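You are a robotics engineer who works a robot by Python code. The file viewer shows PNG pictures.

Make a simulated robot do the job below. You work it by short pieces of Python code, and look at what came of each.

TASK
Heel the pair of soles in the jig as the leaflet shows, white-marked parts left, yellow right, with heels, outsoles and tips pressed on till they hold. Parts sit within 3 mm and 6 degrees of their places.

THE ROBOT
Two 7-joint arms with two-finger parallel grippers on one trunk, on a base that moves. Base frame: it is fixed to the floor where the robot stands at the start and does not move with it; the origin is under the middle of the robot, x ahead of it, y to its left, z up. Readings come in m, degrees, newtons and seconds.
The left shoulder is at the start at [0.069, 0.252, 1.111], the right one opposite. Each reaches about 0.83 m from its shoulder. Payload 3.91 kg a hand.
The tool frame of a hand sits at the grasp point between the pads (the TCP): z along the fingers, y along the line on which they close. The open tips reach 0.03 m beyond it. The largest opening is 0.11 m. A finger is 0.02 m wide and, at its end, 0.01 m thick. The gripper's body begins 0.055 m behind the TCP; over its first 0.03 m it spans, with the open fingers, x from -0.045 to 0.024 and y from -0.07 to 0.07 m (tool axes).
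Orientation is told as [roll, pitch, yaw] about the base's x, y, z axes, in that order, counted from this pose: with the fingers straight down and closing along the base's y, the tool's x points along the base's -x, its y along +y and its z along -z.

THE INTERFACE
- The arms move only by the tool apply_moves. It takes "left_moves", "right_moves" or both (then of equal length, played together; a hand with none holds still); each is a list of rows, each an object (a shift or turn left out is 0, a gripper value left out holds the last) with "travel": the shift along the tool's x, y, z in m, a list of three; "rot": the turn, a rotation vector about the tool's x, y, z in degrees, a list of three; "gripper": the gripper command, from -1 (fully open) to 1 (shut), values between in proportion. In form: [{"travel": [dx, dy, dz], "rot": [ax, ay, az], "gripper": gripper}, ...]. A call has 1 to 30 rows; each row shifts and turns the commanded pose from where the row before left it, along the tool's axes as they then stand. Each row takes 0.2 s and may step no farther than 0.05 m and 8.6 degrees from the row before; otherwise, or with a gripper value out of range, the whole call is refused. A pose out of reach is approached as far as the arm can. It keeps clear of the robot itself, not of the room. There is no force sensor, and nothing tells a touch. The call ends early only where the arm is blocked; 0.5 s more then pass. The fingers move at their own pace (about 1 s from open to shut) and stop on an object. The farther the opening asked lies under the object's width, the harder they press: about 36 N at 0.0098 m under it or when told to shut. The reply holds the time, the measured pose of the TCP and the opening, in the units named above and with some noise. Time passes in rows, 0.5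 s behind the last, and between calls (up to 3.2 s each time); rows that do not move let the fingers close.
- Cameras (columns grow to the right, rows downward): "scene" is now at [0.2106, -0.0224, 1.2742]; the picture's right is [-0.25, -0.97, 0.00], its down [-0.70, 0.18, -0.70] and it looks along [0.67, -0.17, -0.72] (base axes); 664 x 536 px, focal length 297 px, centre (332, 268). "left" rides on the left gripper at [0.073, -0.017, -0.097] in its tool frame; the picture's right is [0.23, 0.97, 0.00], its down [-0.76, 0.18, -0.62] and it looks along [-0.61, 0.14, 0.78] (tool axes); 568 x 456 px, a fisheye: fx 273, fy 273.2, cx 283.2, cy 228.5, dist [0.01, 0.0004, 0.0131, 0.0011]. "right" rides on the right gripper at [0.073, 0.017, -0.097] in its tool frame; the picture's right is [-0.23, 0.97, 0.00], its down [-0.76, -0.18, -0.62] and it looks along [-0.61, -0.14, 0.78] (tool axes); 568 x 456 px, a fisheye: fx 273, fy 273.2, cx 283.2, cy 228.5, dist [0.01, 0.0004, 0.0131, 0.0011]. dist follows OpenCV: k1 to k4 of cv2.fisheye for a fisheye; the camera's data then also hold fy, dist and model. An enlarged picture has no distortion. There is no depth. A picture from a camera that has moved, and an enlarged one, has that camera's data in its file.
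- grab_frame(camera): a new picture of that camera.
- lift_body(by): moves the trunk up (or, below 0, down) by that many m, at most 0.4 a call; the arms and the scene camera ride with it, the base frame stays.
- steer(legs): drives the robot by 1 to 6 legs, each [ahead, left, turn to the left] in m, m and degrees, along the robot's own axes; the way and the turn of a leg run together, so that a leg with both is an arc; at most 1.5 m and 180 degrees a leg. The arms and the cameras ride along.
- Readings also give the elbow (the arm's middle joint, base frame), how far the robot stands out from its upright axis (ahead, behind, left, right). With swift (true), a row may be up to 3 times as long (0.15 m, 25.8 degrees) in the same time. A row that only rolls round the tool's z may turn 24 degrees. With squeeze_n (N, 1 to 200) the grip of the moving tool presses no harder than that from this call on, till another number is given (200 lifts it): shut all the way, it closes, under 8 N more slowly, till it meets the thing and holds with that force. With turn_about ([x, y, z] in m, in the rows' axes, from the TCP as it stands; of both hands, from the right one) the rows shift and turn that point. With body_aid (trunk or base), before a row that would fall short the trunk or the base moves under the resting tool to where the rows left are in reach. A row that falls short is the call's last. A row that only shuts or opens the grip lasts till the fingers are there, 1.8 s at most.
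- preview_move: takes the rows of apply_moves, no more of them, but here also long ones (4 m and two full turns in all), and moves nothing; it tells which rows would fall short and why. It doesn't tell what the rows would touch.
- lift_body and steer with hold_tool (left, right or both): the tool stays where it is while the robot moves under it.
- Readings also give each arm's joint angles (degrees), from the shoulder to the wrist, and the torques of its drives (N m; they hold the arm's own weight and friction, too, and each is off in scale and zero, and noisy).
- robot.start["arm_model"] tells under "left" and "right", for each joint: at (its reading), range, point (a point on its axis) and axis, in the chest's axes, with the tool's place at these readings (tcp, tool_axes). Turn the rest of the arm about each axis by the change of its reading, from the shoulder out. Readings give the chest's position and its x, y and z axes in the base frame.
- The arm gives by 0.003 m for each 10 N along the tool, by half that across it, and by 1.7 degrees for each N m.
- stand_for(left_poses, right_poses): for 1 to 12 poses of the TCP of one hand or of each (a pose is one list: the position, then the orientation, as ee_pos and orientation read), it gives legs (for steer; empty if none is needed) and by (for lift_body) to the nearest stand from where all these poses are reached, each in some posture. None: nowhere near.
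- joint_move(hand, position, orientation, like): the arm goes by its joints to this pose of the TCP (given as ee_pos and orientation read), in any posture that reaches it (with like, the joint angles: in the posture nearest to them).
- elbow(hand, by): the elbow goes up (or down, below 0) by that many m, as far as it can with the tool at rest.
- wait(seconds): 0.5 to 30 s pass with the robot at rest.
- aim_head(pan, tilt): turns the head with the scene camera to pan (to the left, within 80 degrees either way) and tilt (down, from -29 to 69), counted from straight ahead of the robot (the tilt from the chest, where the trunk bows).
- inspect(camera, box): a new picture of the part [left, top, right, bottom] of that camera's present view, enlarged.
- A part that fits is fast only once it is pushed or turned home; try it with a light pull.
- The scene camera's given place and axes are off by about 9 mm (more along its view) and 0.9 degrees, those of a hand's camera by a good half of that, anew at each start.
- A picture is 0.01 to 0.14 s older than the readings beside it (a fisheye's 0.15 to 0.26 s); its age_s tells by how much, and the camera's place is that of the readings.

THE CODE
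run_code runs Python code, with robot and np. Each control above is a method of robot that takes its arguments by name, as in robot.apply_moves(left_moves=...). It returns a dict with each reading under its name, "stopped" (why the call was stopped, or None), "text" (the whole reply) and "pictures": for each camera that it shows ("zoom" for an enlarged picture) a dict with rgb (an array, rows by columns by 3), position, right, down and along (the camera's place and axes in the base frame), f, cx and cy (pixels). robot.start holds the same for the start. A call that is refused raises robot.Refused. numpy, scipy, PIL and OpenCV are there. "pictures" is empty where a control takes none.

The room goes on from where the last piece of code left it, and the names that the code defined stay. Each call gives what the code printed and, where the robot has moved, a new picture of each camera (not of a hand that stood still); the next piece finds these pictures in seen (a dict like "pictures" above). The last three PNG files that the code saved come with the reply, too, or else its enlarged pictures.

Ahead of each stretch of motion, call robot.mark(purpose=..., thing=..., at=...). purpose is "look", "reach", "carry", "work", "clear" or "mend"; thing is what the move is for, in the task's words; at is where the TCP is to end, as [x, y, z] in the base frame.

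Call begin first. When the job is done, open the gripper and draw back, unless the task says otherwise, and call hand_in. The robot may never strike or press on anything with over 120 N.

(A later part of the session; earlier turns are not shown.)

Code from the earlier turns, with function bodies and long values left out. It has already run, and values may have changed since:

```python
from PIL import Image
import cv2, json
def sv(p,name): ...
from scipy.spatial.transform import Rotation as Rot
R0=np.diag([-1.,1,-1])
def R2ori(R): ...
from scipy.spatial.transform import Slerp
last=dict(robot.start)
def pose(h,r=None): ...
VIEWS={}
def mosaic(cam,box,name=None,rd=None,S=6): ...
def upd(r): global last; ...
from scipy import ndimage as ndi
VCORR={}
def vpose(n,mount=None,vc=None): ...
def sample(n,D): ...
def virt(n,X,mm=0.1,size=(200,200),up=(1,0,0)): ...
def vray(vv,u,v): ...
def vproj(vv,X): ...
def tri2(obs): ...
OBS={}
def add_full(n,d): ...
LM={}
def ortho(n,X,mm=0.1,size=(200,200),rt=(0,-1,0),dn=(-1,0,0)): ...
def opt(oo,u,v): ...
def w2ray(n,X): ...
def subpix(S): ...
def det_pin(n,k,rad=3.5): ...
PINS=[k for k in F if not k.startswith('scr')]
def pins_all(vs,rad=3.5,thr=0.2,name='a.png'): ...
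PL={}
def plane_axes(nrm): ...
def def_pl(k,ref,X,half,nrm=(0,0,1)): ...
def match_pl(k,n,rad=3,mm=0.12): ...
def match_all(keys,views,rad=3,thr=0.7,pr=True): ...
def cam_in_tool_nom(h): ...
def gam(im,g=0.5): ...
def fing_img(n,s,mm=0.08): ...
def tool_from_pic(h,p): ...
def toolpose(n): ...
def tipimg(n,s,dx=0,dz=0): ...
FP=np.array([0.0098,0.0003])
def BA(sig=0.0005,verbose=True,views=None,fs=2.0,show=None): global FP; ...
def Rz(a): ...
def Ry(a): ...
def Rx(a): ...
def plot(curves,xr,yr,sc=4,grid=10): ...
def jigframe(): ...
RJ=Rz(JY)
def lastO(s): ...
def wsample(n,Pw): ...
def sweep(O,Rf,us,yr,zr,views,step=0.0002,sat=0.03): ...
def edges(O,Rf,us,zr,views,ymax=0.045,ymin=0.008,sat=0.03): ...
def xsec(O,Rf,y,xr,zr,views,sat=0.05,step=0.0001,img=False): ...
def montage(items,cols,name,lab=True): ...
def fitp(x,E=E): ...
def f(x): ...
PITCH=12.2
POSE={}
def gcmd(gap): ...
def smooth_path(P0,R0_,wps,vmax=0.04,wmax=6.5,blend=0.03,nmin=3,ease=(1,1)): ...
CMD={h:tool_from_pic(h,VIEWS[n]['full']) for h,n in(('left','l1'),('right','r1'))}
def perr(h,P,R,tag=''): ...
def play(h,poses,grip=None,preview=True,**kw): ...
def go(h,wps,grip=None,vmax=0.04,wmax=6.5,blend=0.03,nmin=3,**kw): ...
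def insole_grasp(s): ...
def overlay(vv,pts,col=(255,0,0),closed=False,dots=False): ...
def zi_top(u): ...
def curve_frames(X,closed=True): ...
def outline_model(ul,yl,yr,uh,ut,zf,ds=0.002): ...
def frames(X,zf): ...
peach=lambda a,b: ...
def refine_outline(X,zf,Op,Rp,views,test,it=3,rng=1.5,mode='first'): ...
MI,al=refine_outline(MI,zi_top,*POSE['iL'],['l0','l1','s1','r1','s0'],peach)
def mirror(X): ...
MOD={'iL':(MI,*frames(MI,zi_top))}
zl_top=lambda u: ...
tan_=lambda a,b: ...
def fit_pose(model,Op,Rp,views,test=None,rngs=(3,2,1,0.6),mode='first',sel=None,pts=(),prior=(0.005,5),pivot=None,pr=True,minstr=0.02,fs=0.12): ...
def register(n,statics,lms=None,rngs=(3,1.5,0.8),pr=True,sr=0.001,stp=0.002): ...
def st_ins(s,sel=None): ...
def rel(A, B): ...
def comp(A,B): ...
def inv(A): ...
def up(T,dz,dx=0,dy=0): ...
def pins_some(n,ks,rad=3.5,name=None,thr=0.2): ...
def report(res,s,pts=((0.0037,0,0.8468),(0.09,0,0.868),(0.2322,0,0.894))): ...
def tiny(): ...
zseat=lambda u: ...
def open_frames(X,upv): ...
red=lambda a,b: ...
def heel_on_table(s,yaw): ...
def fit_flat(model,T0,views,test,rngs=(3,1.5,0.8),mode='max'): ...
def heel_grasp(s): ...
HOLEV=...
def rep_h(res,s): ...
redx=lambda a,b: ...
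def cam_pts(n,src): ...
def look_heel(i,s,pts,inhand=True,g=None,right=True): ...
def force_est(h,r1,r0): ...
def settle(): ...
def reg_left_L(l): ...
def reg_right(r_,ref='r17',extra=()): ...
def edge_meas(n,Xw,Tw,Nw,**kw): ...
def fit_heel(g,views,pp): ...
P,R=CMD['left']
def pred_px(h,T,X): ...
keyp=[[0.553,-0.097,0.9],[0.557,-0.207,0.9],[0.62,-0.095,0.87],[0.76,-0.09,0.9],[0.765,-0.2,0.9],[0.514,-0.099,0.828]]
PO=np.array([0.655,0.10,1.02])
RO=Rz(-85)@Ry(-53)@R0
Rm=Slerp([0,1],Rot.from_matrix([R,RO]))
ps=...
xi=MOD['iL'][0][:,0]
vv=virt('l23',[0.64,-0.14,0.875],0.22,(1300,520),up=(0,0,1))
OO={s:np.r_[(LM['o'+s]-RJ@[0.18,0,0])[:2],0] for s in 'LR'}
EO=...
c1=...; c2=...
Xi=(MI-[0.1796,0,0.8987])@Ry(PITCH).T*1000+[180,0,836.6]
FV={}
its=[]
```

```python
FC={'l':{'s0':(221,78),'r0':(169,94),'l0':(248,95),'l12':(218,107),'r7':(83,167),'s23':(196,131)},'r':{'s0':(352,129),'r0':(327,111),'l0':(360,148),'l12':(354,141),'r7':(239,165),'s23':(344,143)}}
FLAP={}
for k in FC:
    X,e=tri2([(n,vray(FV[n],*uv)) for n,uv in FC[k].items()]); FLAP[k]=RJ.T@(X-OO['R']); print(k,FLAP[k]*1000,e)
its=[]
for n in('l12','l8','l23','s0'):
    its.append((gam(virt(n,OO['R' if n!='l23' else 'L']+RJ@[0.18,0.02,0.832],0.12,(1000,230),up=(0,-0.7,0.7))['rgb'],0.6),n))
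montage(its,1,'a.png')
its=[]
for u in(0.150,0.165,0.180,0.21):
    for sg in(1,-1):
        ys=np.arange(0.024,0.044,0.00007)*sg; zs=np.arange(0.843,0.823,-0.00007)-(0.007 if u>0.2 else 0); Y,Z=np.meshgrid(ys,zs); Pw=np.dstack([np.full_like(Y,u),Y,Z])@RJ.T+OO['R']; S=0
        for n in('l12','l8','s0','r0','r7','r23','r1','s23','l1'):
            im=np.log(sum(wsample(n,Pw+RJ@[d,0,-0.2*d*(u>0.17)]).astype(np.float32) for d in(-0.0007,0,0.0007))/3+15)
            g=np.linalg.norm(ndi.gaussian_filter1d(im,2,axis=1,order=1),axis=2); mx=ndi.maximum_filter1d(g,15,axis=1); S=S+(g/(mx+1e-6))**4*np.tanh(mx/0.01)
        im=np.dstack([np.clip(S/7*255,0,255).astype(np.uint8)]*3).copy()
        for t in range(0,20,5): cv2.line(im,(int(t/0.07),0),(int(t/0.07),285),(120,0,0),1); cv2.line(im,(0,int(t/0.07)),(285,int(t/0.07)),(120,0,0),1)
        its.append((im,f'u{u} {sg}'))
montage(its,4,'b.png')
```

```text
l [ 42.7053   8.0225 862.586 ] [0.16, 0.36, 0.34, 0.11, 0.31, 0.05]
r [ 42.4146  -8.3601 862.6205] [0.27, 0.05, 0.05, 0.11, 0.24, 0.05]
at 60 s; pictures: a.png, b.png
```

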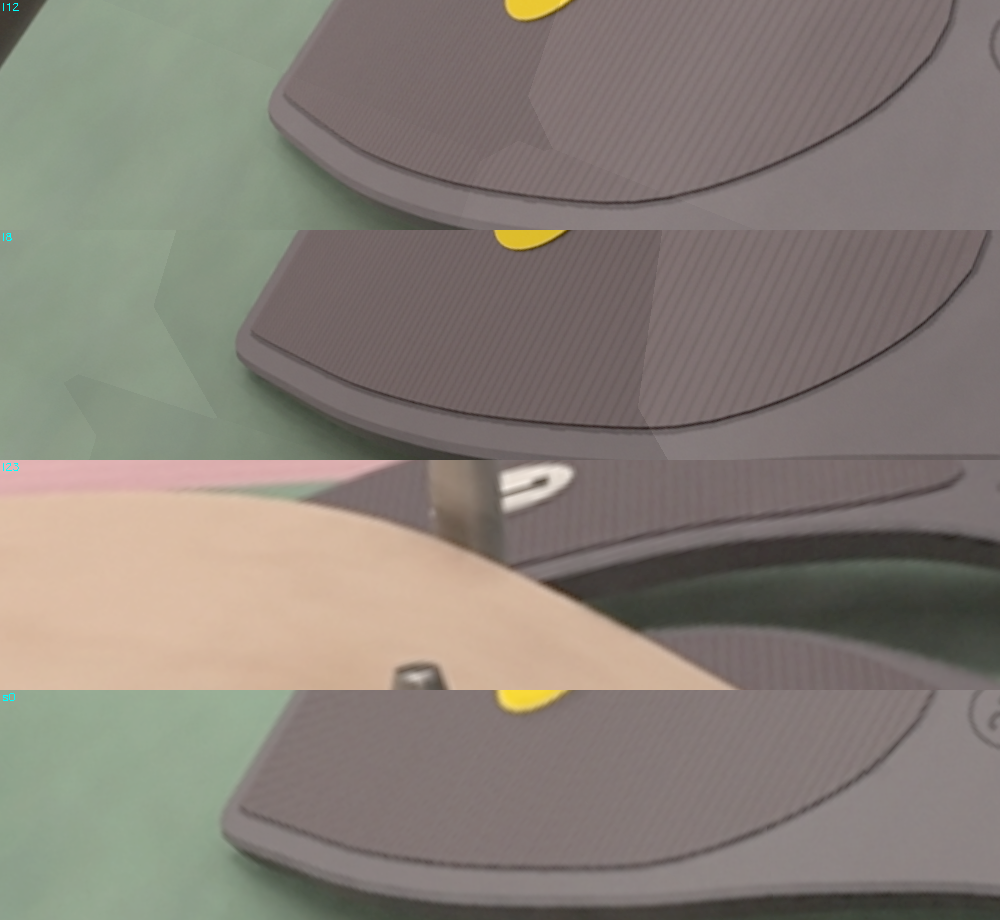

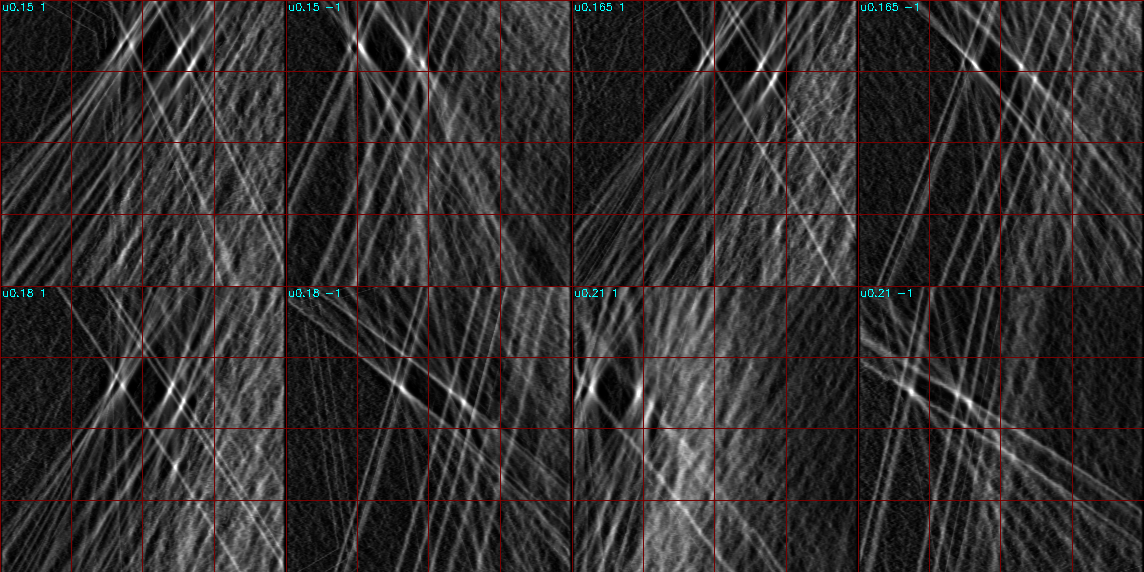

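```python
OPITCH=12.05
dark=lambda a,b:(a[0]>a[1]*0.98)&(b[1]>b[0]*1.05)
OM={}
for s,vw in(('R',['r1','r0']),('L',['r7','r1','r23'])):
    X,T,N=MOD['i'+s]; m=X[:,0]>0.14; Xo=X[m]+[0,0,0.0022]
    Rp=RJ@Ry(OPITCH)
    # toe's bottom edge lies on the table
    O=LM['o'+s]-Rp@[0.1723,0,0.9032]; zt=(O+Rp@[0.2323,0,float(zi_top(0.2323))])[2]; print(s,'toe bottom z',zt,'low point z',(O+Rp@[0.066,0,float(zi_top(0.066))])[2])
    POSE['o'+s]=fit_flat((Xo,T[m],N[m]),(O,Rp),vw,dark)
    O,Rp=POSE['o'+s]; print(' yaw',np.degrees(np.arctan2(Rp[1,0],Rp[0,0])))
    for k in('','37','mm'): OM[s,k]=(LM['o'+s+k]-O)@Rp; print('  ',k,OM[s,k]*1000, 'above insole',(OM[s,k][2]-zi_top(OM[s,k][0]))*1000)
O,Rp=POSE['oR']
for k in 'lr': print('flap',(OO['R']+RJ@FLAP[k]-O)@Rp*1000)
E=EO['R']; A=(np.c_[E[:,0],E[:,1],E[:,3]]@RJ.T+OO['R']-O)@Rp; B=(np.c_[E[:,0],E[:,2],E[:,3]]@RJ.T+OO['R']-O)@Rp
print(np.c_[A[:,0],A[:,1],B[:,1],A[:,2]-zi_top(A[:,0])][::2].T.__mul__(1000).round(1))
X=MI[(MI[:,0]>0.14)&(MI[:,0]<0.18)]
for ph in np.arange(-6,2,1.0):
    Y=(X[:,:2]-[0.159,0])@Rz(ph)[:2,:2]; i=Y[:,1].argmax(); j=Y[:,1].argmin(); print(ph,round((Y[i,1]-Y[j,1])*1000,2),(Y[[i,j],0]*1000).round(1),round((Y[i,1]+Y[j,1])*500,2))
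```

```text
R toe bottom z 0.8147979535109146 low point z 0.8157410766189327
flat [ 1.6  -0.14  0.19] [('r1', 109, 0.05, 0.2), ('r0', 84, -0.1, 0.25)]
 yaw 2.2742185000700803
    [170.7454   0.2719 902.8681] above insole 4.655163310144483
   37 [106.9821   0.245  884.3373] above insole 4.955268585626005
   mm [ 91.4694   0.276  874.5348] above insole 4.58744986140458
L toe bottom z 0.8146755530233097 low point z 0.8156186761313279
flat [ 1.35  0.31 -0.14] [('r7', 116, 0.05, 0.24), ('r1', 110, -0.11, 0.39), ('r23', 116, 0.07, 0.26)]
 yaw 1.9491563086927501
    [170.9717  -0.3093 902.9165] above insole 4.702642890932918
   37 [107.1949  -0.6759 884.524 ] above insole 5.010132841891002
   mm [ 91.6621  -0.4667 874.8283] above insole 4.771616147823288
flap [ 31.0899   8.7485 899.5669]
flap [ 30.7454  -7.6331 899.5287]
[[ 44.6  53.2  61.4  69.   76.6  84.   91.   98.4 105.6 112.9 119.9 127.4 135.1 142.9 150.8 158.8 166.9 175.1 183.3 191.5 199.8 208.1 216.5]
 [ 15.3  20.9  23.1  22.6  22.   21.6  13.1  23.3  25.5  28.7  18.4  27.   31.8  33.8  34.3  34.1  33.3  32.3  30.6  28.8  26.2  23.6  20.7]
 [-14.1 -19.5 -21.9 -21.4 -20.6 -19.6 -12.5 -18.9 -19.7 -21.3 -10.8 -20.  -26.4 -29.4 -31.3 -31.9 -32.1 -31.5 -30.8 -29.6 -27.8 -26.2 -24.1]
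 [  7.2   3.8   2.1   2.5   2.6   3.    4.4   4.1   4.    4.    5.3   5.    4.5   4.4   4.2   3.9   4.    4.1   3.9   3.8   3.9   3.8   3.6]]
-6.0 76.79 [15.  -8.9] -0.69
-5.0 76.39 [13.6 -9.6] -0.72
-4.0 76.02 [12.3 -8.2] -0.75
-3.0 75.71 [10.9 -6.9] -0.79
-2.0 75.42 [ 7.6 -5.6] -0.82
-1.0 75.19 [ 6.2 -6.2] -0.83
0.0 74.99 [ 4.8 -4.9] -0.83
1.0 74.81 [ 5.5 -3.6] -0.83
at 60 s; pictures: none, as the robot has not moved
```

```python
for ph in np.arange(1,8,1.0):
    Y=(MI[:,:2]-[0.159,0])@Rz(ph)[:2,:2]; Y=Y[np.abs(Y[:,0])<0.0101]; i=Y[:,1].argmax(); j=Y[:,1].argmin(); print(ph,round((Y[i,1]-Y[j,1])*1000,2),(Y[[i,j],0]*1000).round(1),round((Y[i,1]+Y[j,1])*500,2))
OMK={'':np.array([0.1720,0,0.9029])}
for s in 'LR':
    Rp=RJ@Rz(0.1 if s=='R' else 0.1)@Ry(12.15); POSE['o'+s]=(LM['o'+s]-Rp@OMK[''],Rp)
    for k in('','37','mm'): OM[s,k]=(LM['o'+s+k]-POSE['o'+s][0])@Rp; print(s,k,OM[s,k]*1000,(OM[s,k][2]-zi_top(OM[s,k][0]))*1000)
O,Rp=POSE['oR']; FLM=np.array([(OO['R']+RJ@FLAP[k]-O)@Rp for k in 'lr']); print(FLM*1000)
# tread outline as a tracking model
zo_top=lambda u: zi_top(u)+0.0042
E=EO['R']; ok=(E[:,0]>0.127)&(E[:,0]<0.226)&(np.abs(E[:,0]-0.180)>0.001)&(np.abs(E[:,0]-0.22)>0.001)
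A=(np.c_[E[:,0],E[:,1],E[:,3]][ok]@RJ.T+OO['R']-O)@Rp; B=(np.c_[E[:,0],E[:,2],E[:,3]][ok]@RJ.T+OO['R']-O)@Rp
pts_=np.vstack([[A[0,0]-0.0035,0],B[:,:2],[0.2295,-0.0195],[0.2295,0.016],A[::-1,:2],[A[0,0]-0.0035,0]])
s_=np.r_[0,np.cumsum(np.linalg.norm(np.diff(pts_,axis=0),axis=1))]; ss=np.arange(0,s_[-1]-0.001,0.002)
MT=np.c_[np.interp(ss,s_,pts_[:,0]),np.interp(ss,s_,pts_[:,1])]; MT=np.c_[MT,zo_top(MT[:,0])]
tread=lambda a,b:(b[0]>b[1]*0.97)&(a[0]>a[1])&(a.sum()<b.sum())
MT,al=refine_outline(MT,zo_top,O,Rp,['r1','r0','s1','s23','r7','l1'],tread,it=4,rng=2.0,mode='max'); print(np.nanstd(al,axis=1),np.isfinite(al).sum(1),len(MT))
MOD['tR']=(MT,*frames(MT,zo_top)); Xm=mirror(MT); MOD['tL']=(Xm,*frames(Xm,zo_top))
for s in 'RL': _=fit_pose(MOD['t'+s],*POSE['o'+s],['r1','r0','s1','s23','r7','l1','s0'],tread,mode='max',rngs=(1.5,0.8),pivot=[0.16,0,0.9])
GU=0.159; GYAW=4.0; GTILT=2.0; TIPH=0.0007
def outsole_grasp_model(s):
    sg=1 if s=='L' else -1
    Rg=Rz(GYAW*sg)@Ry(-GTILT)@R0; tip=np.array([GU,-0.0008*sg,float(zi_top(GU))+TIPH]); return tip-Rg@[0,0,0.03],Rg
G=comp(POSE['oL'],outsole_grasp_model('L')); print(G[0],R2ori(G[1]))
CMD['right']=toolpose('r23')
robot.mark(purpose='reach',thing='white-marked outsole',at=[float(x) for x in G[0]])
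pre=lambda G,d:(G[0]-G[1][:,2]*d,G[1])
r=go('right',[pre(G,0.06),pre(G,0.016)],grip=gcmd(0.092),blend=0.03); settle()
tiny()
```

```text
1.0 74.81 [ 5.5 -3.6] -0.83
2.0 74.69 [ 4.1 -2.3] -0.85
3.0 74.6 [ 4.8 -0.9] -0.88
4.0 74.55 [1.4 2.4] -0.93
5.0 74.56 [2.  1.7] -0.96
6.0 74.59 [0.7 3.1] -0.98
7.0 74.66 [1.3 6.4] -1.03
L  [172.    0.  902.9] 4.68415463228089
L 37 [108.2544  -0.0944 884.396 ] 4.227920400214691
L mm [ 92.7396   0.1855 874.6735] 3.9996872249790094
R  [172.    0.  902.9] 4.68415463228089
R 37 [108.2693  -0.1304 884.2579] 4.080674960249775
R mm [ 92.7737  -0.1263 874.4284] 3.7348566850418097
[[ 32.3377   8.2621 899.3523]
 [ 32.0184  -8.12   899.3189]]
[0.0665 0.0825 0.0664 0.0702 0.1621 0.1511] [150 131 149 150 149 149] 150
fit: drot [ 0.08  0.07 -0.06] dpos [ 0.04 -0.   -0.03] sd [0.04 0.02 0.03] [0.02 0.02 0.03] inl [(149, 149), (150, 150), (149, 149), (150, 150), (147, 150), (149, 149), (148, 148)] rms 0.089 pts 
fit: drot [0.18 0.02 0.02] dpos [-0.25  0.11  0.01] sd [0.04 0.03 0.04] [0.03 0.03 0.04] inl [(149, 150), (149, 149), (148, 149), (149, 149), (149, 149), (138, 146), (128, 138)] rms 0.126 pts 
[ 0.6746 -0.4493  0.8646] [ 0.8545 10.1202  6.2455]
rows 9 t 62.3 stopped None gap 0.0918 q [105.0, 65.6, -79.6, 111.8, -89.7, 97.2, -140.2] tau [13.51, 2.33, 7.63, 0.58, 0.0, 0.08, 0.03] chest [0.2939, -0.1011, 1.1192]
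read pos [ 0.6767 -0.4469  0.8814] err mm [-0.75  2.33  1.1 ] deg [-0.43 -0.17  0.23]
at 63 s; pictures: scene, right
```

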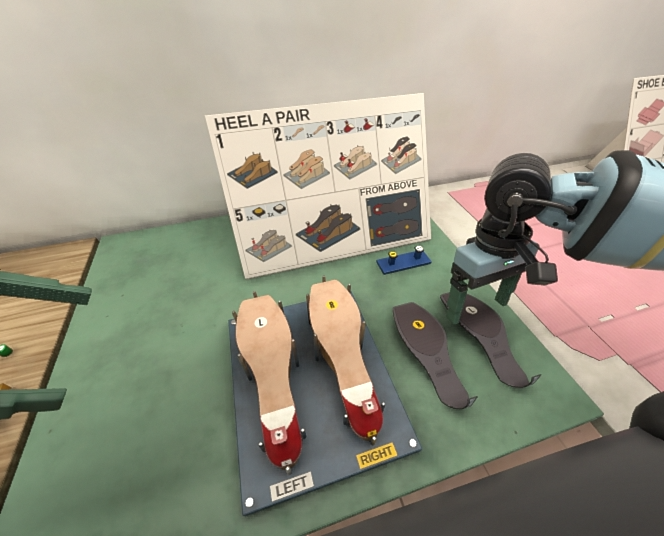

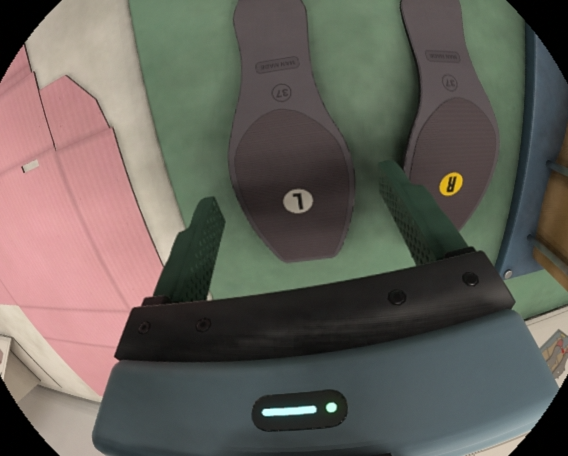

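```python
mosaic('right',[170,35,505,270],'r24'); mosaic('scene',[385,265,530,370],'s24'); VIEWS['s24']['tiles']+=mosaic('scene',[245,400,425,505])['tiles']; mosaic('left',[150,10,395,175],'l24')
perr('right',*toolpose('r24'),'pic')
def st_tr(s): return (MOD['t'+s],*POSE['o'+s],tread,'max',None)
match_all(['oL','oL37','oLmm','oR','oR37','oRmm'],['r24'],rad=7); register('r24',[],sr=0.002,pr=False); register('r24',[st_tr('L'),st_tr('R')],sr=0.002,rngs=(1.2,0.7))
perr('right',*toolpose('r24'),'true')
match_all(['labL','labR','oR','oR37','oL37','oLmm'],['s24'],pr=False); register('s24',[st_tr('R')],rngs=(1.2,0.7))
def reg_side(n,ref='l23',sel=None):
    VCORR[n]=VCORR[ref].copy(); match_all(['labL'],[n],rad=6,pr=False)
    register(n,[st_ins('L',MOD['iL'][0][:,0]>0.07),st_ins('R',MOD['iR'][0][:,0]>0.07)] if sel is None else sel,rngs=(3,1.5,0.8),sr=0.003)
reg_side('l24')
def finger_wire(T,gap,s):
    w=FP[0]; y=s*(gap/2+FP[1]); 
    return np.array([[w,y,0.015],[w,y,0.03],[-w,y,0.03],[-w,y,0.015]])@T[1].T+T[0]
T=toolpose('r24'); its=[]
for n in('s24','l24','r24'):
    for s in(1,-1):
        W=finger_wire(T,0.092,s); vv=virt(n,W[1:3].mean(0)+[0,0,0.003],0.1,(400,330),up=(0,0,1) if n!='r24' else (1,0,0)); vv['rgb']=gam(vv['rgb'],0.6); its.append((overlay(vv,W,(255,0,0)),f'{n} {s}'))
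montage([its[i] for i in(0,2,4,1,3,5)],3,'a.png')
```

```text
pic pos [ 0.6747 -0.4445  0.8827] err mm [-2.79  4.69  2.41] deg [-0.4  -0.2   0.22]
oL  r24:0.91
oL37  r24:0.91
oLmm  r24:0.64
oR  r24:0.92
oR37  r24:0.88
oRmm  r24:0.62
reg r24 [ 0.164 -0.052  0.102] [ 2.14 -3.37 -2.75] sd [0.23 0.14 0.14] inl [(144, 149), (86, 94)] rms 0.095 lm {'oL': 0.23, 'oL37': 0.38, 'oR': 0.2, 'oR37': 0.23}
true pos [ 0.6769 -0.4475  0.88  ] err mm [-0.54  1.73 -0.32] deg [-0.23 -0.25  0.32]
reg s24 [-0.008 -0.014 -0.01 ] [ 0.5  -0.34 -0.48] sd [0.32 0.24 0.29] inl [(149, 149)] rms 0.059 lm {'labL': 0.04, 'labR': 0.04, 'oR': 0.04, 'oR37': 0.02, 'oL37': 0.02, 'oLmm': 0.04}
reg l24 [-0.21   0.083  0.132] [ 1.89  2.21 -4.28] sd [0.33 0.21 0.2 ] inl [(180, 184), (182, 182)] rms 0.087 lm {'labL': 0.11}
at 63 s; pictures: a.png
```

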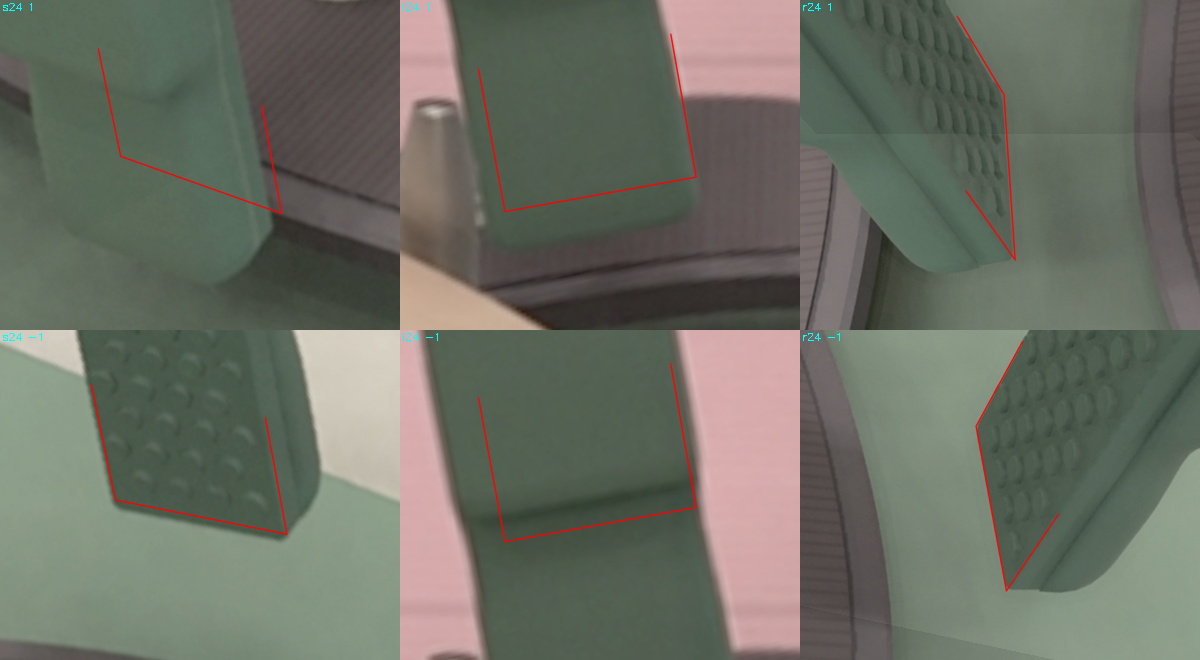

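```python
W=finger_wire(T,0.092,-1); c_=W[1:3].mean(0)+[0,0,0.003]
va=virt('s24',c_,0.1,(400,330),up=(0,0,1)); vb=virt('r24',c_,0.1,(400,330))
for a,b in(((116,177),(176,97)),((286,211),(206,260))):
    X,e=tri2([('s24',vray(va,*a)),('r24',vray(vb,*b))]); print(T[1].T@(X-T[0])*1000,e)
TIPZ=0.031
def outsole_grasp_model(s):
    sg=1 if s=='L' else -1
    Rg=Rz(GYAW*sg)@Ry(-GTILT)@R0; tip=np.array([GU,-0.0009*sg,float(zi_top(GU))+TIPH]); return tip-Rg@[0,0,TIPZ],Rg
POSE['oL']=fit_pose(MOD['tL'],*POSE['oL'],['r1','r0','s1','s23','r7','l1','s0'],tread,mode='max',rngs=(1.5,0.8),pivot=[0.16,0,0.9])
G=comp(POSE['oL'],outsole_grasp_model('L')); CMD['right']=toolpose('r24')
r=go('right',[G],vmax=0.008,grip=gcmd(0.085)); settle()
mosaic('right',[170,35,505,270],'r25'); mosaic('scene',[385,265,530,370],'s25')
match_all(['oL','oL37','oLmm','oR','oR37','oRmm'],['r25'],rad=7,pr=False); register('r25',[],sr=0.002,pr=False); register('r25',[st_tr('L'),st_tr('R')],sr=0.002,rngs=(1.2,0.7))
perr('right',*toolpose('r25'),'true')
VCORR['s25']=VCORR['s24'].copy(); match_all(['oR','oR37','oL37','oLmm'],['s25'],pr=False); register('s25',[st_tr('R')],rngs=(1.2,0.7))
def tip_heights(T,part,gap):
    d=rel(part,T); out=[]
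    for s in(1,-1):
        for e in(1,-1):
            p=d[0]+d[1]@[e*0.01,s*gap/2,TIPZ]; out.append((round(p[0]*1000,1),round(p[1]*1000,1),round((p[2]-float(zi_top(p[0])))*1000,2)))
    print('tip corners (u,y,above bottom):',[tuple(map(float,o)) for o in out])
tip_heights(toolpose('r25'),POSE['oL'],0.085)
T=toolpose('r25'); its=[]
for n in('s25',):
    for s in(1,-1):
        W=finger_wire(T,0.085,s)+T[1][:,2]*0.001; vv=virt(n,W[1:3].mean(0)+[0,0,0.003],0.1,(400,330),up=(0,0,1)); vv['rgb']=gam(vv['rgb'],0.6); its.append((overlay(vv,W,(255,0,0)),f'{n} {s}'))
montage(its,2,'a.png')
```

```text
[-10.3578 -46.8046  31.5226] [0.19, 0.19]
[  8.9224 -46.8994  31.6828] [0.12, 0.12]
fit: drot [0.18 0.02 0.02] dpos [-0.25  0.11  0.01] sd [0.04 0.03 0.04] [0.03 0.03 0.04] inl [(149, 150), (149, 149), (148, 149), (149, 149), (149, 149), (138, 146), (128, 138)] rms 0.126 pts 
rows 4 t 63.8 stopped None gap 0.085 q [103.3, 65.9, -80.1, 111.1, -90.4, 95.3, -140.9] tau [13.72, 1.89, 7.3, 0.52, 0.02, 0.01, 0.04] chest [0.2939, -0.1011, 1.1192]
read pos [ 0.6755 -0.449   0.8678] err mm [0.93 0.38 2.26] deg [-0.04  0.07 -0.29]
reg r25 [ 0.179 -0.104  0.054] [ 1.38 -2.07 -2.68] sd [0.19 0.12 0.13] inl [(143, 148), (96, 100)] rms 0.098 lm {'oL': 0.03, 'oL37': 0.14, 'oR': 0.1, 'oR37': 0.15}
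true pos [ 0.6761 -0.4499  0.8656] err mm [ 1.54 -0.49  0.03] deg [ 0.2   0.02 -0.24]
reg s25 [-0.007 -0.011 -0.013] [ 0.49 -0.28 -0.35] sd [0.32 0.28 0.33] inl [(149, 149)] rms 0.06 lm {'oR': 0.04, 'oR37': 0.02, 'oL37': 0.05, 'oLmm': 0.06}
tip corners (u,y,above bottom): [(147.7, 40.4, 2.23), (167.6, 41.7, 1.25), (153.3, -44.4, 1.03), (173.3, -43.1, 0.85)]
at 64 s; pictures: scene, right, a.png
```

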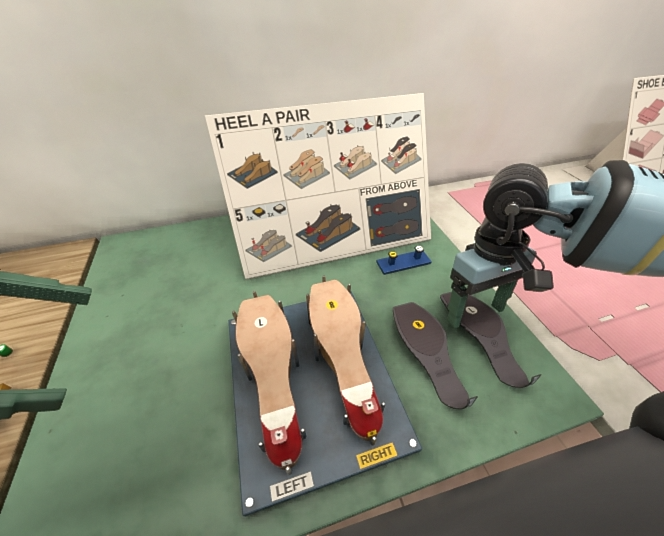

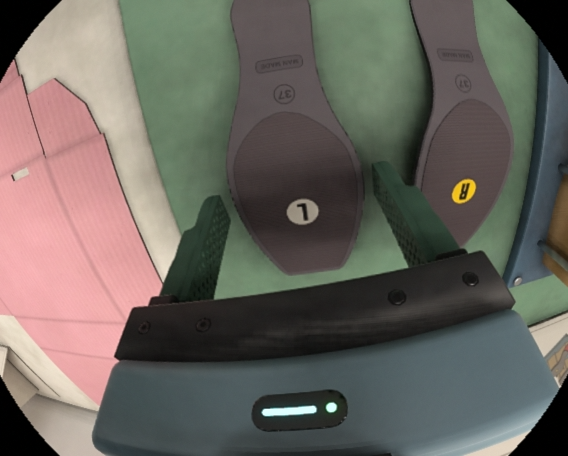

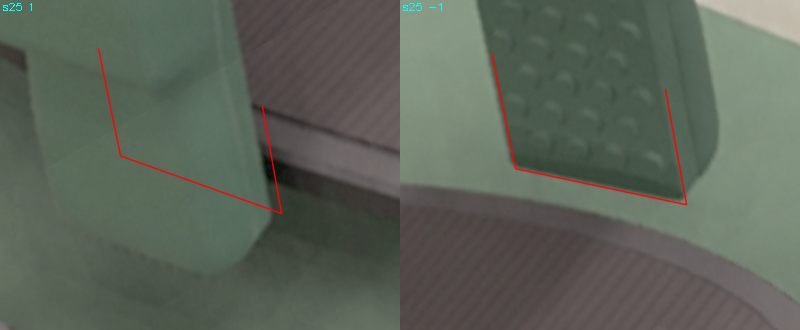

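```python
T=CMD['right']; T=(T[0]+T[1][:,2]*0.0006+T[1][:,1]*0.0004,T[1])
r=play('right',[T,T],grip={1:1.0},squeeze_n=200); settle()
mosaic('right',[170,35,505,280],'r26'); mosaic('scene',[385,265,545,400],'s26')
match_all(['oR','oR37','oRmm'],['r26'],rad=7,pr=False); register('r26',[],sr=0.002,pr=False); register('r26',[st_tr('R')],sr=0.001,rngs=(1.2,0.7))
VCORR['s26']=VCORR['s24'].copy(); match_all(['oR','oR37','oRmm'],['s26'],pr=False); register('s26',[st_tr('R')],rngs=(1.2,0.7))
perr('right',*toolpose('r26'),'true')
def mark_pts(s,n,T,ks=('','37','mm'),rad=3,w=1.5):
    """find the outsole's printed marks in view n, the part being near pose T"""
    out=[]; O0,R0_=POSE0['o'+s]
    for k in ks:
        d=PL['o'+s+k]; X=LM['o'+s+k]; rt,dn=plane_axes(d['nrm']); mm=0.12; hw=np.atleast_1d(d['half']); h1=int(hw[0]/mm);h2=int(hw[-1]/mm); m=int(rad/mm)
        if k=='37': h1=h2=int(6.2/mm)
        Xm=(X-O0)@R0_; M=T[1]@R0_.T
        a=ortho('r1',X,mm,(2*h1,2*h2),rt,dn); b=ortho(n,T[0]+T[1]@Xm,mm,(2*(h1+m),2*(h2+m)),M@rt,M@dn)
        g=lambda im:(lambda x:ndi.gaussian_filter(x,2)-ndi.gaussian_filter(x,15))(np.log(im.astype(np.float32).mean(2)+15))
        u,v,sc,ok=subpix(cv2.matchTemplate(g(b['rgb']),g(a['rgb']),cv2.TM_CCOEFF_NORMED))
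        if ok and sc>0.6: out.append((n,w2ray(n,opt(b,u+h1,v+h2)),Xm,w))
    return out
POSE0={k:POSE[k] for k in('oL','oR')}
def fit_out(s,g,views,mviews=None,extra=(),rad=3,prior=(0.003,1.0)):
    pp=sum([mark_pts(s,n,g,rad=rad) for n in (mviews or views)],[])+list(extra)
    return fit_pose(MOD['t'+s],*g,views,tread,mode='max',pts=pp,rngs=(rad,1.5,0.8,0.6),pivot=[0.16,0,0.9],prior=prior)
res=fit_out('L',POSE['oL'],['r26','s26'])
tip_heights(toolpose('r26'),res,last['right_finger_gap'])
its=[]
for n,u_ in(('s26',(0,0,1)),('r26',(1,0,0))):
    vv=virt(n,res[0]+res[1]@[0.159,0,0.9],0.16,(640,500),up=u_); its.append((gam(vv['rgb'],0.6),n))
montage(its,2,'a.png')
```

```text
rows 2 t 65.4 stopped None gap 0.0728 q [103.2, 65.9, -80.1, 111.2, -90.4, 95.2, -140.8] tau [13.29, 2.39, 7.94, 0.69, 0.06, 0.13, 0.01] chest [0.2939, -0.1011, 1.1192]
read pos [ 0.6747 -0.4481  0.8676] err mm [0.28 0.89 2.64] deg [-0.04  0.07 -0.29]
reg r26 [ 0.005 -0.004  0.004] [ 2.7  -1.13 -2.03] sd [0.11 0.13 0.16] inl [(107, 114)] rms 0.135 lm {'oR': 0.04, 'oR37': 0.11}
reg s26 [-0.008 -0.005 -0.012] [ 0.53 -0.28 -0.31] sd [0.24 0.28 0.31] inl [(149, 149)] rms 0.06 lm {'oR': 0.03, 'oR37': 0.02, 'oRmm': 0.0}
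true pos [ 0.6755 -0.4493  0.8648] err mm [ 1.06 -0.32 -0.16] deg [ 0.14  0.05 -0.2 ]
fit: drot [ 0.06  0.08 -0.12] dpos [ 0.16 -0.12  0.17] sd [0.09 0.06 0.06] [0.05 0.03 0.06] inl [(149, 149), (112, 112)] rms 0.106 pts [0.08 0.19 0.28 0.2  0.19 0.19]
tip corners (u,y,above bottom): [(147.4, 35.0, 1.06), (167.4, 36.3, 0.05), (152.5, -37.7, 0.18), (172.4, -36.3, -0.1)]
at 66 s; pictures: scene, right, a.png
```

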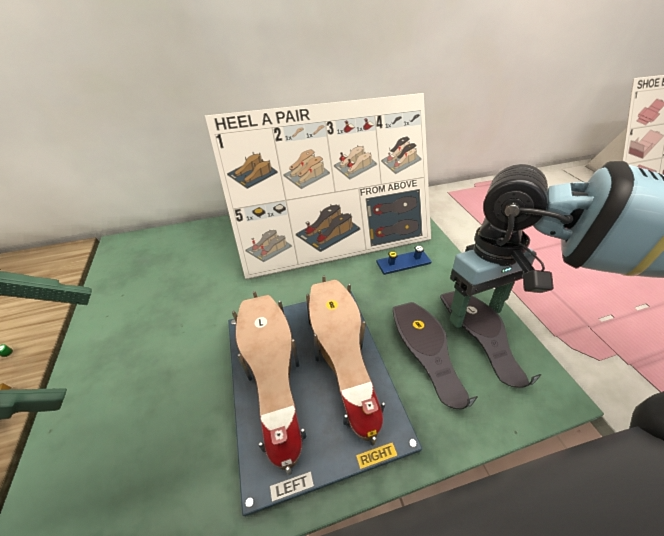

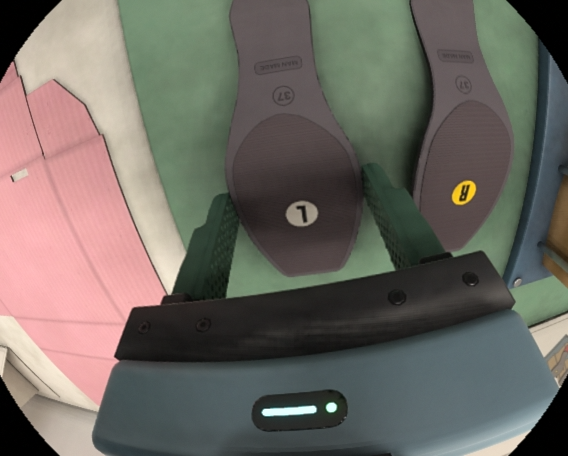

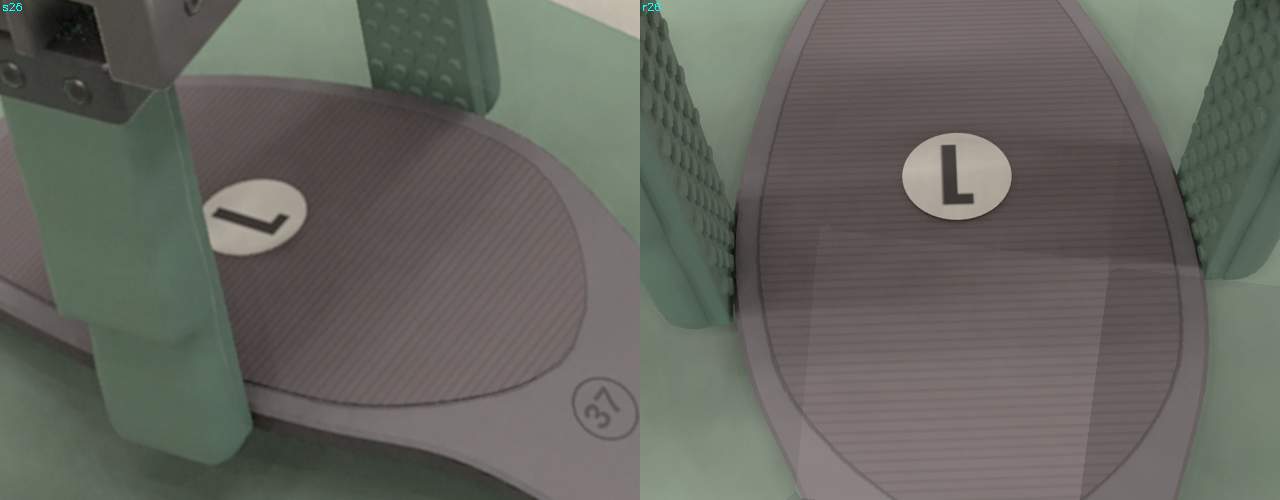

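```python
IH=rel(toolpose('r26'),res); CMD['right']=toolpose('r26'); P,R=CMD['right']
Tt=comp(POSE['iL'],inv(IH)); print(Tt[0],R2ori(Tt[1]))
robot.mark(purpose='carry',thing='white-marked outsole',at=[float(x) for x in Tt[0]])
Rm=Slerp([0,1],Rot.from_matrix([R,Tt[1]]))
r=go('right',[(P+[0,0,0.035],R),(np.r_[P[0]+0.015,P[1]+0.07,Tt[0][2]+0.06],Rm(0.7).as_matrix()),up(Tt,0.06,0.007,-0.18),up(Tt,0.06,0.007,-0.005),up(Tt,0.016,0.003)],vmax=0.036,blend=0.028); settle()
tiny()
```

```text
[ 0.6875 -0.0932  0.9281] [ 0.0852 -1.8995  6.0051]
rows 16 t 69.4 stopped None gap 0.0728 q [116.2, 12.8, -82.4, 100.9, -93.1, 97.0, -98.1] tau [18.19, -0.12, 7.9, 0.14, -0.14, -0.11, 0.03] chest [0.2938, -0.101, 1.1194]
read pos [ 0.6897 -0.0919  0.945 ] err mm [-0.83  1.16  0.87] deg [-0.01  0.2  -0.3 ]
at 70 s; pictures: scene, right
```

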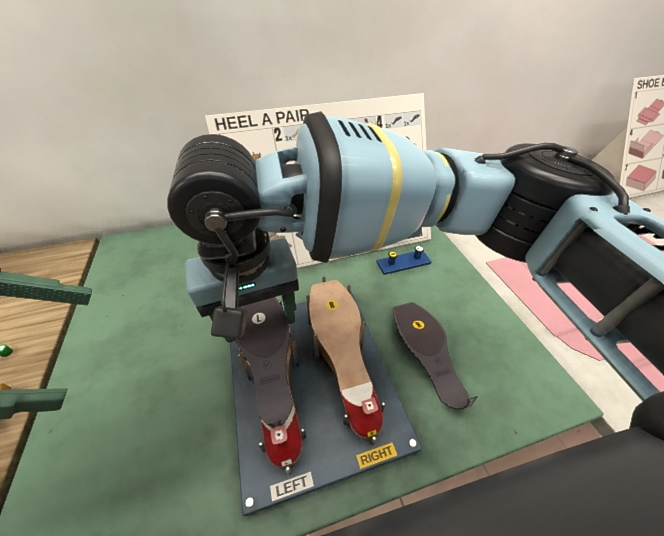

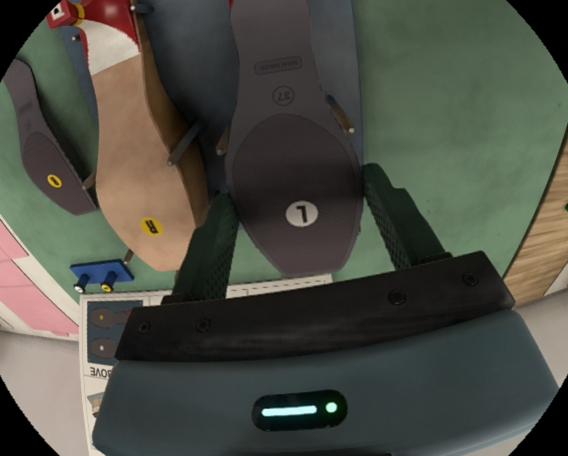

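```python
def rep_o(res,s):
    d=rel(POSE['i'+s],res); print('outsole vs insole: rot',np.degrees(Rot.from_matrix(d[1]).as_rotvec()).round(2),'flap/waist/grip/toe',[((d[0]+d[1]@np.array(p)-p)*1000).round(2) for p in ((0.032,0,0.8993),(0.066,0,0.859),(0.159,0,0.898),(0.2323,0,0.894))])
mosaic('right',[70,20,380,280],'r27'); mosaic('scene',[225,270,425,515],'s27'); mosaic('left',[150,10,395,175],'l27')
pins_some('s27',['Lheel','Rheel','Lh_l','Lh_r','Rh_l','Rh_r','Rm_l','Rm_r','Rf_r','Rtoe'],rad=2); match_all(['labL','labR'],['s27'],pr=False); register('s27',[st_ins('R',MOD['iR'][0][:,0]>0.07)],rngs=(1.5,0.8))
VCORR['l27']=VCORR['l24'].copy(); match_all(['labL'],['l27'],rad=6); register('l27',[st_ins('L',(MOD['iL'][0][:,0]>0.07)&(MOD['iL'][0][:,1]>0)),st_ins('R',MOD['iR'][0][:,0]>0.07)],rngs=(2,1,0.8),sr=0.003)
VCORR['r27']=np.r_[0,0,0,0.001,-0.001,-0.001]
register('r27',[st_ins('R',MOD['iR'][0][:,0]>0.07)],rngs=(4,2,1),sr=0.001,pr=False)
pins_some('r27',['Lm_l','Lm_r','Rm_l'],rad=2,name='b.png'); register('r27',[st_ins('R',MOD['iR'][0][:,0]>0.07)],rngs=(1.5,0.8),sr=0.002)
perr('right',*toolpose('r27'),'true')
g=comp(toolpose('r27'),IH); rep_o(g,'L')
res=fit_out('L',g,['r27','s27','l27'],['r27','s27'],rad=2); rep_o(res,'L')
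its=[]
vv=virt('l27',res[0]+res[1]@[0.125,0,0.875],0.19,(1300,480),up=(0,0,1)); vv['rgb']=gam(vv['rgb'],0.7)
overlay(vv,FLM@res[1].T+res[0],(0,255,255),dots=True); X=MOD['iL'][0]; X=X[(X[:,0]>0.066)&(X[:,1]>0)][::2]; Image.fromarray(overlay(vv,X@res[1].T+res[0],(255,0,0),dots=True)).save('a.png')
v2=virt('s27',res[0]+res[1]@[0.04,0,0.89],0.12,(500,500)); v2['rgb']=gam(v2['rgb'],0.7); Image.fromarray(overlay(v2,FLM@res[1].T+res[0],(0,255,255),dots=True)).save('c.png')
```

```text
reg s27 [-0.004 -0.004 -0.003] [ 0.43 -0.38 -0.37] sd [0.17 0.18 0.16] inl [(185, 186)] rms 0.086 lm {'Lheel': 0.02, 'Rheel': 0.04, 'Lh_l': 0.08, 'Lh_r': 0.03, 'Rh_l': 0.09, 'Rh_r': 0.04, 'Rm_l': 0.27, 'Rm_r': 0.11, 'Rf_r': 0.04, 'Rtoe': 0.09, 'labL': 0.11, 'labR': 0.1}
labL  l27:0.96
reg l27 [-0.186  0.036  0.055] [ 2.31  1.99 -4.09] sd [0.58 0.34 0.37] inl [(6, 9), (96, 103)] rms 0.072 lm {'labL': 0.08}
reg r27 [-0.028  0.172 -0.042] [ 1.49 -0.01 -1.92] sd [0.26 0.19 0.36] inl [(152, 152)] rms 0.04 lm {'Lm_l': 0.5, 'Lm_r': 0.62, 'Rm_l': 0.26}
true pos [ 0.6897 -0.0924  0.9434] err mm [-0.86  0.66 -0.69] deg [-0.01  0.36 -0.28]
outsole vs insole: rot [ 0.    0.36 -0.28] flap/waist/grip/toe [array([ 1.95,  1.32, 16.11]), array([ 1.69,  1.16, 15.9 ]), array([ 1.94,  0.69, 15.31]), array([ 1.91,  0.33, 14.85])]
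fit: drot [-0.19 -0.1   0.13] dpos [ 0.18 -0.08 -0.3 ] sd [0.08 0.05 0.07] [0.04 0.04 0.04] inl [(148, 150), (78, 95), (98, 114)] rms 0.14 pts [0.07 0.2  0.28 0.3  0.27 0.22]
outsole vs insole: rot [-0.19  0.27 -0.15] flap/waist/grip/toe [array([ 2.13,  0.94, 15.6 ]), array([ 1.94,  0.72, 15.44]), array([ 2.12,  0.6 , 15.01]), array([ 2.1 ,  0.39, 14.67])]
at 70 s; pictures: b.png, a.png, c.png
```

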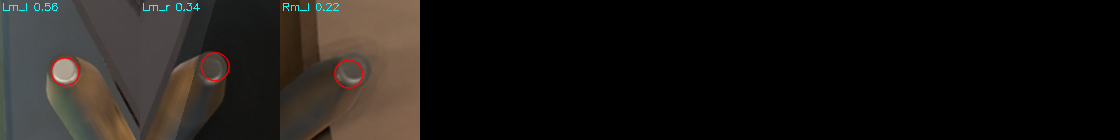

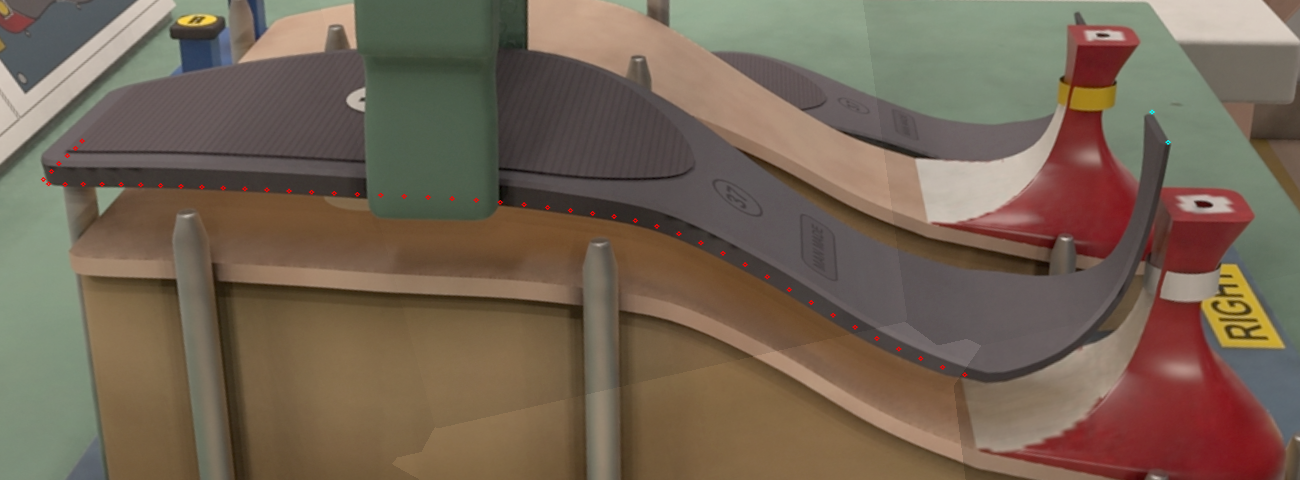

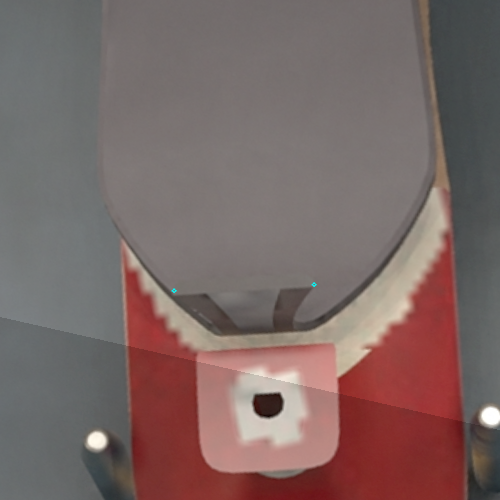

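```python
CMD['right']=toolpose('r27'); IH=rel(toolpose('r27'),res); Tt=comp(POSE['iL'],inv(IH))
r=play('right',[up(Tt,0.0135,0.0012),up(Tt,0.010,0.0007),up(Tt,0.006,0.0004),up(Tt,0.003,0.0003),up(Tt,0.001,0.0003)]); settle(); r0=dict(last)
def look_out(i,s,g,side_ref='l27',hand=True):
    sn,ln,rn='s%d'%i,'l%d'%i,'r%d'%i; o='R' if s=='L' else 'L'
    mosaic('scene',[225,270,425,515],sn); mosaic('left',[150,10,395,175],ln)
    pins_some(sn,['Lheel','Rheel','Lh_l','Lh_r','Rh_l','Rh_r']+(['Rm_r','Rf_r','Rtoe'] if s=='L' else ['Lm_l','Lf_l','Ltoe']),rad=2); match_all(['labL','labR'],[sn],pr=False); register(sn,[],pr=False)
    VCORR[ln]=VCORR[side_ref].copy(); match_all(['labL'],[ln],rad=6,pr=False)
    for k,X in SIDE.items():
        d,sc=match_pl(k,ln,4); OBS.pop((k,ln),None)
        if sc>0.7: OBS[k,ln]=d
    register(ln,[],sr=0.003,pr=False)
    vw=[sn,ln]; mv=[sn]
    res=fit_out(s,g,vw,mv,rad=2); rep_o(res,s)
    vv=virt(ln,POSE['i'+s][0]+POSE['i'+s][1]@[0.125,0,0.878],0.19,(1300,420),up=(0,0,1)); vv['rgb']=gam(vv['rgb'],0.7); sv(vv,'a.png')
    return res
# fixed landmarks for the side camera, taken from its registered first view
SIDE={}
for k,X,half,nrm in [('sdFL',lastO('L')+RJ@[0.2445,0.051,0.8295],8,(0,0,1)),('sdNL',lastO('L')+RJ@[-0.0135,0.0495,0.8295],8,(0,0,1)),
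                     ('sdPf',lastO('L')+RJ@[0.2039,0.0351,0.832],8,(0,0.8,0.6)),('sdPm',lastO('L')+RJ@[0.1336,0.0336,0.832],8,(0,0.8,0.6)),('sdPh',lastO('L')+RJ@[0.0334,0.0263,0.832],7,(0,0.8,0.6))]:
    def_pl(k,'l24',X,half,nrm); SIDE[k]=X
res=look_out(28,'L',up(POSE['iL'],0.001))
```

```text
rows 5 t 71.2 stopped None gap 0.0728 q [115.2, 13.1, -83.4, 101.8, -94.6, 96.1, -98.2] tau [18.03, -0.18, 8.14, -0.09, -0.15, -0.07, -0.11] chest [0.2938, -0.1011, 1.1194]
read pos [ 0.6883 -0.0928  0.9328] err mm [0.6  0.38 3.37] deg [-0.28 -0.11  0.52]
fit: drot [-0.08  0.04  0.33] dpos [ 0.28 -0.45  0.88] sd [0.07 0.05 0.08] [0.04 0.04 0.04] inl [(72, 75), (116, 120)] rms 0.097 pts [0.03 0.02 0.03]
outsole vs insole: rot [-0.07  0.04  0.33] flap/waist/grip/toe [array([ 0.26, -1.21,  1.96]), array([ 0.23, -1.06,  1.94]), array([ 0.25, -0.47,  1.88]), array([ 0.25, -0.05,  1.83])]
at 72 s; pictures: scene, right, a.png
```

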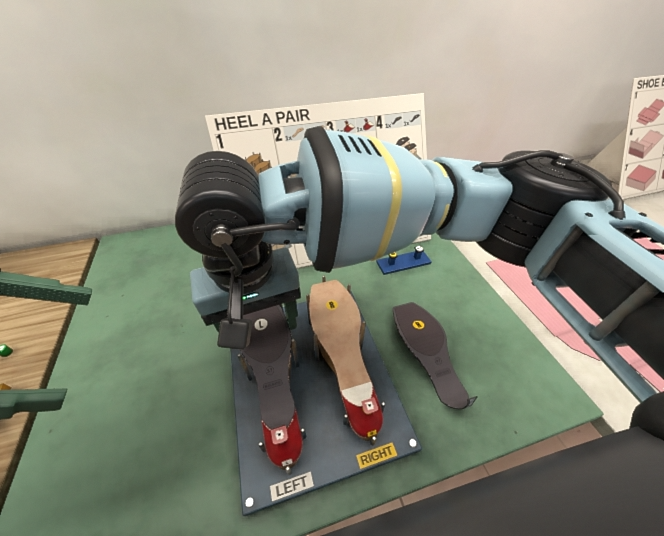

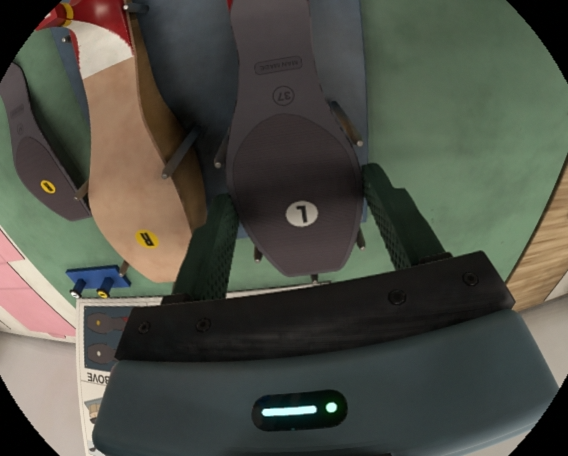

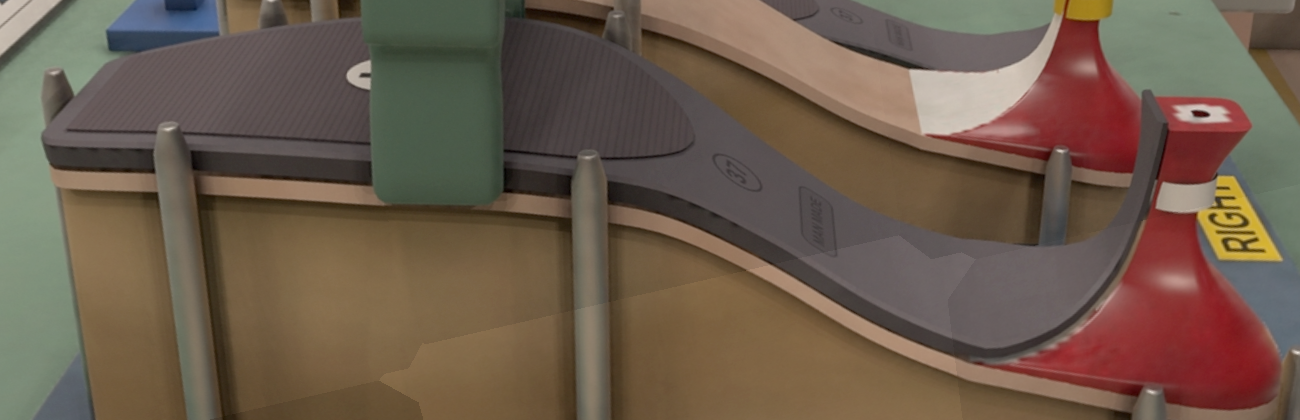

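```python
def corrected(h,res,target):
    """commanded pose that takes the part from res to target"""
    D=comp(target,inv(res)); return comp(D,CMD[h])
T0=corrected('right',res,POSE['iL']); print(T0[0]-CMD['right'][0])
robot.mark(purpose='work',thing='white-marked outsole',at=[float(x) for x in T0[0]])
r=play('right',[up(T0,0.0005),up(T0,-0.002),up(T0,-0.005),up(T0,-0.0085)]); settle(); print('F',force_est('right',last,r0),last['right_finger_gap'])
res=look_out(29,'L',POSE['iL'])
mosaic('right',[170,35,420,290],'r29')
its=[]
for n in('r26','r29'):
    T=toolpose(n); its.append((gam(virt(n,T[0]+T[1]@[0,0,0.027],0.16,(640,300),up=-T[1][:,0])['rgb'],0.6),n))
montage(its,2,'b.png')
```

```text
[-0.0003  0.0004 -0.0019]
rows 4 t 72.6 stopped None gap 0.0728 q [115.0, 13.2, -83.6, 102.1, -95.4, 95.8, -97.5] tau [10.35, -1.41, 1.87, -0.69, -0.1, -0.55, -0.04] chest [0.2924, -0.1002, 1.1183]
read pos [ 0.6875 -0.0921  0.9308] err mm [ 0.1   0.65 11.74] deg [-0.27 -0.87  0.36]
F [  1.    2.7 -19.2] 0.0728
fit: drot [-0.14  0.37 -0.11] dpos [ 0.16 -0.53  0.83] sd [0.07 0.05 0.07] [0.04 0.03 0.04] inl [(75, 81), (112, 115)] rms 0.103 pts [0.01 0.01 0.03]
outsole vs insole: rot [-0.13  0.37 -0.11] flap/waist/grip/toe [array([ 0.14, -0.3 ,  1.65]), array([-0.12, -0.45,  1.44]), array([ 0.13, -0.54,  0.83]), array([ 0.1 , -0.69,  0.36])]
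at 73 s; pictures: scene, a.png, b.png
```

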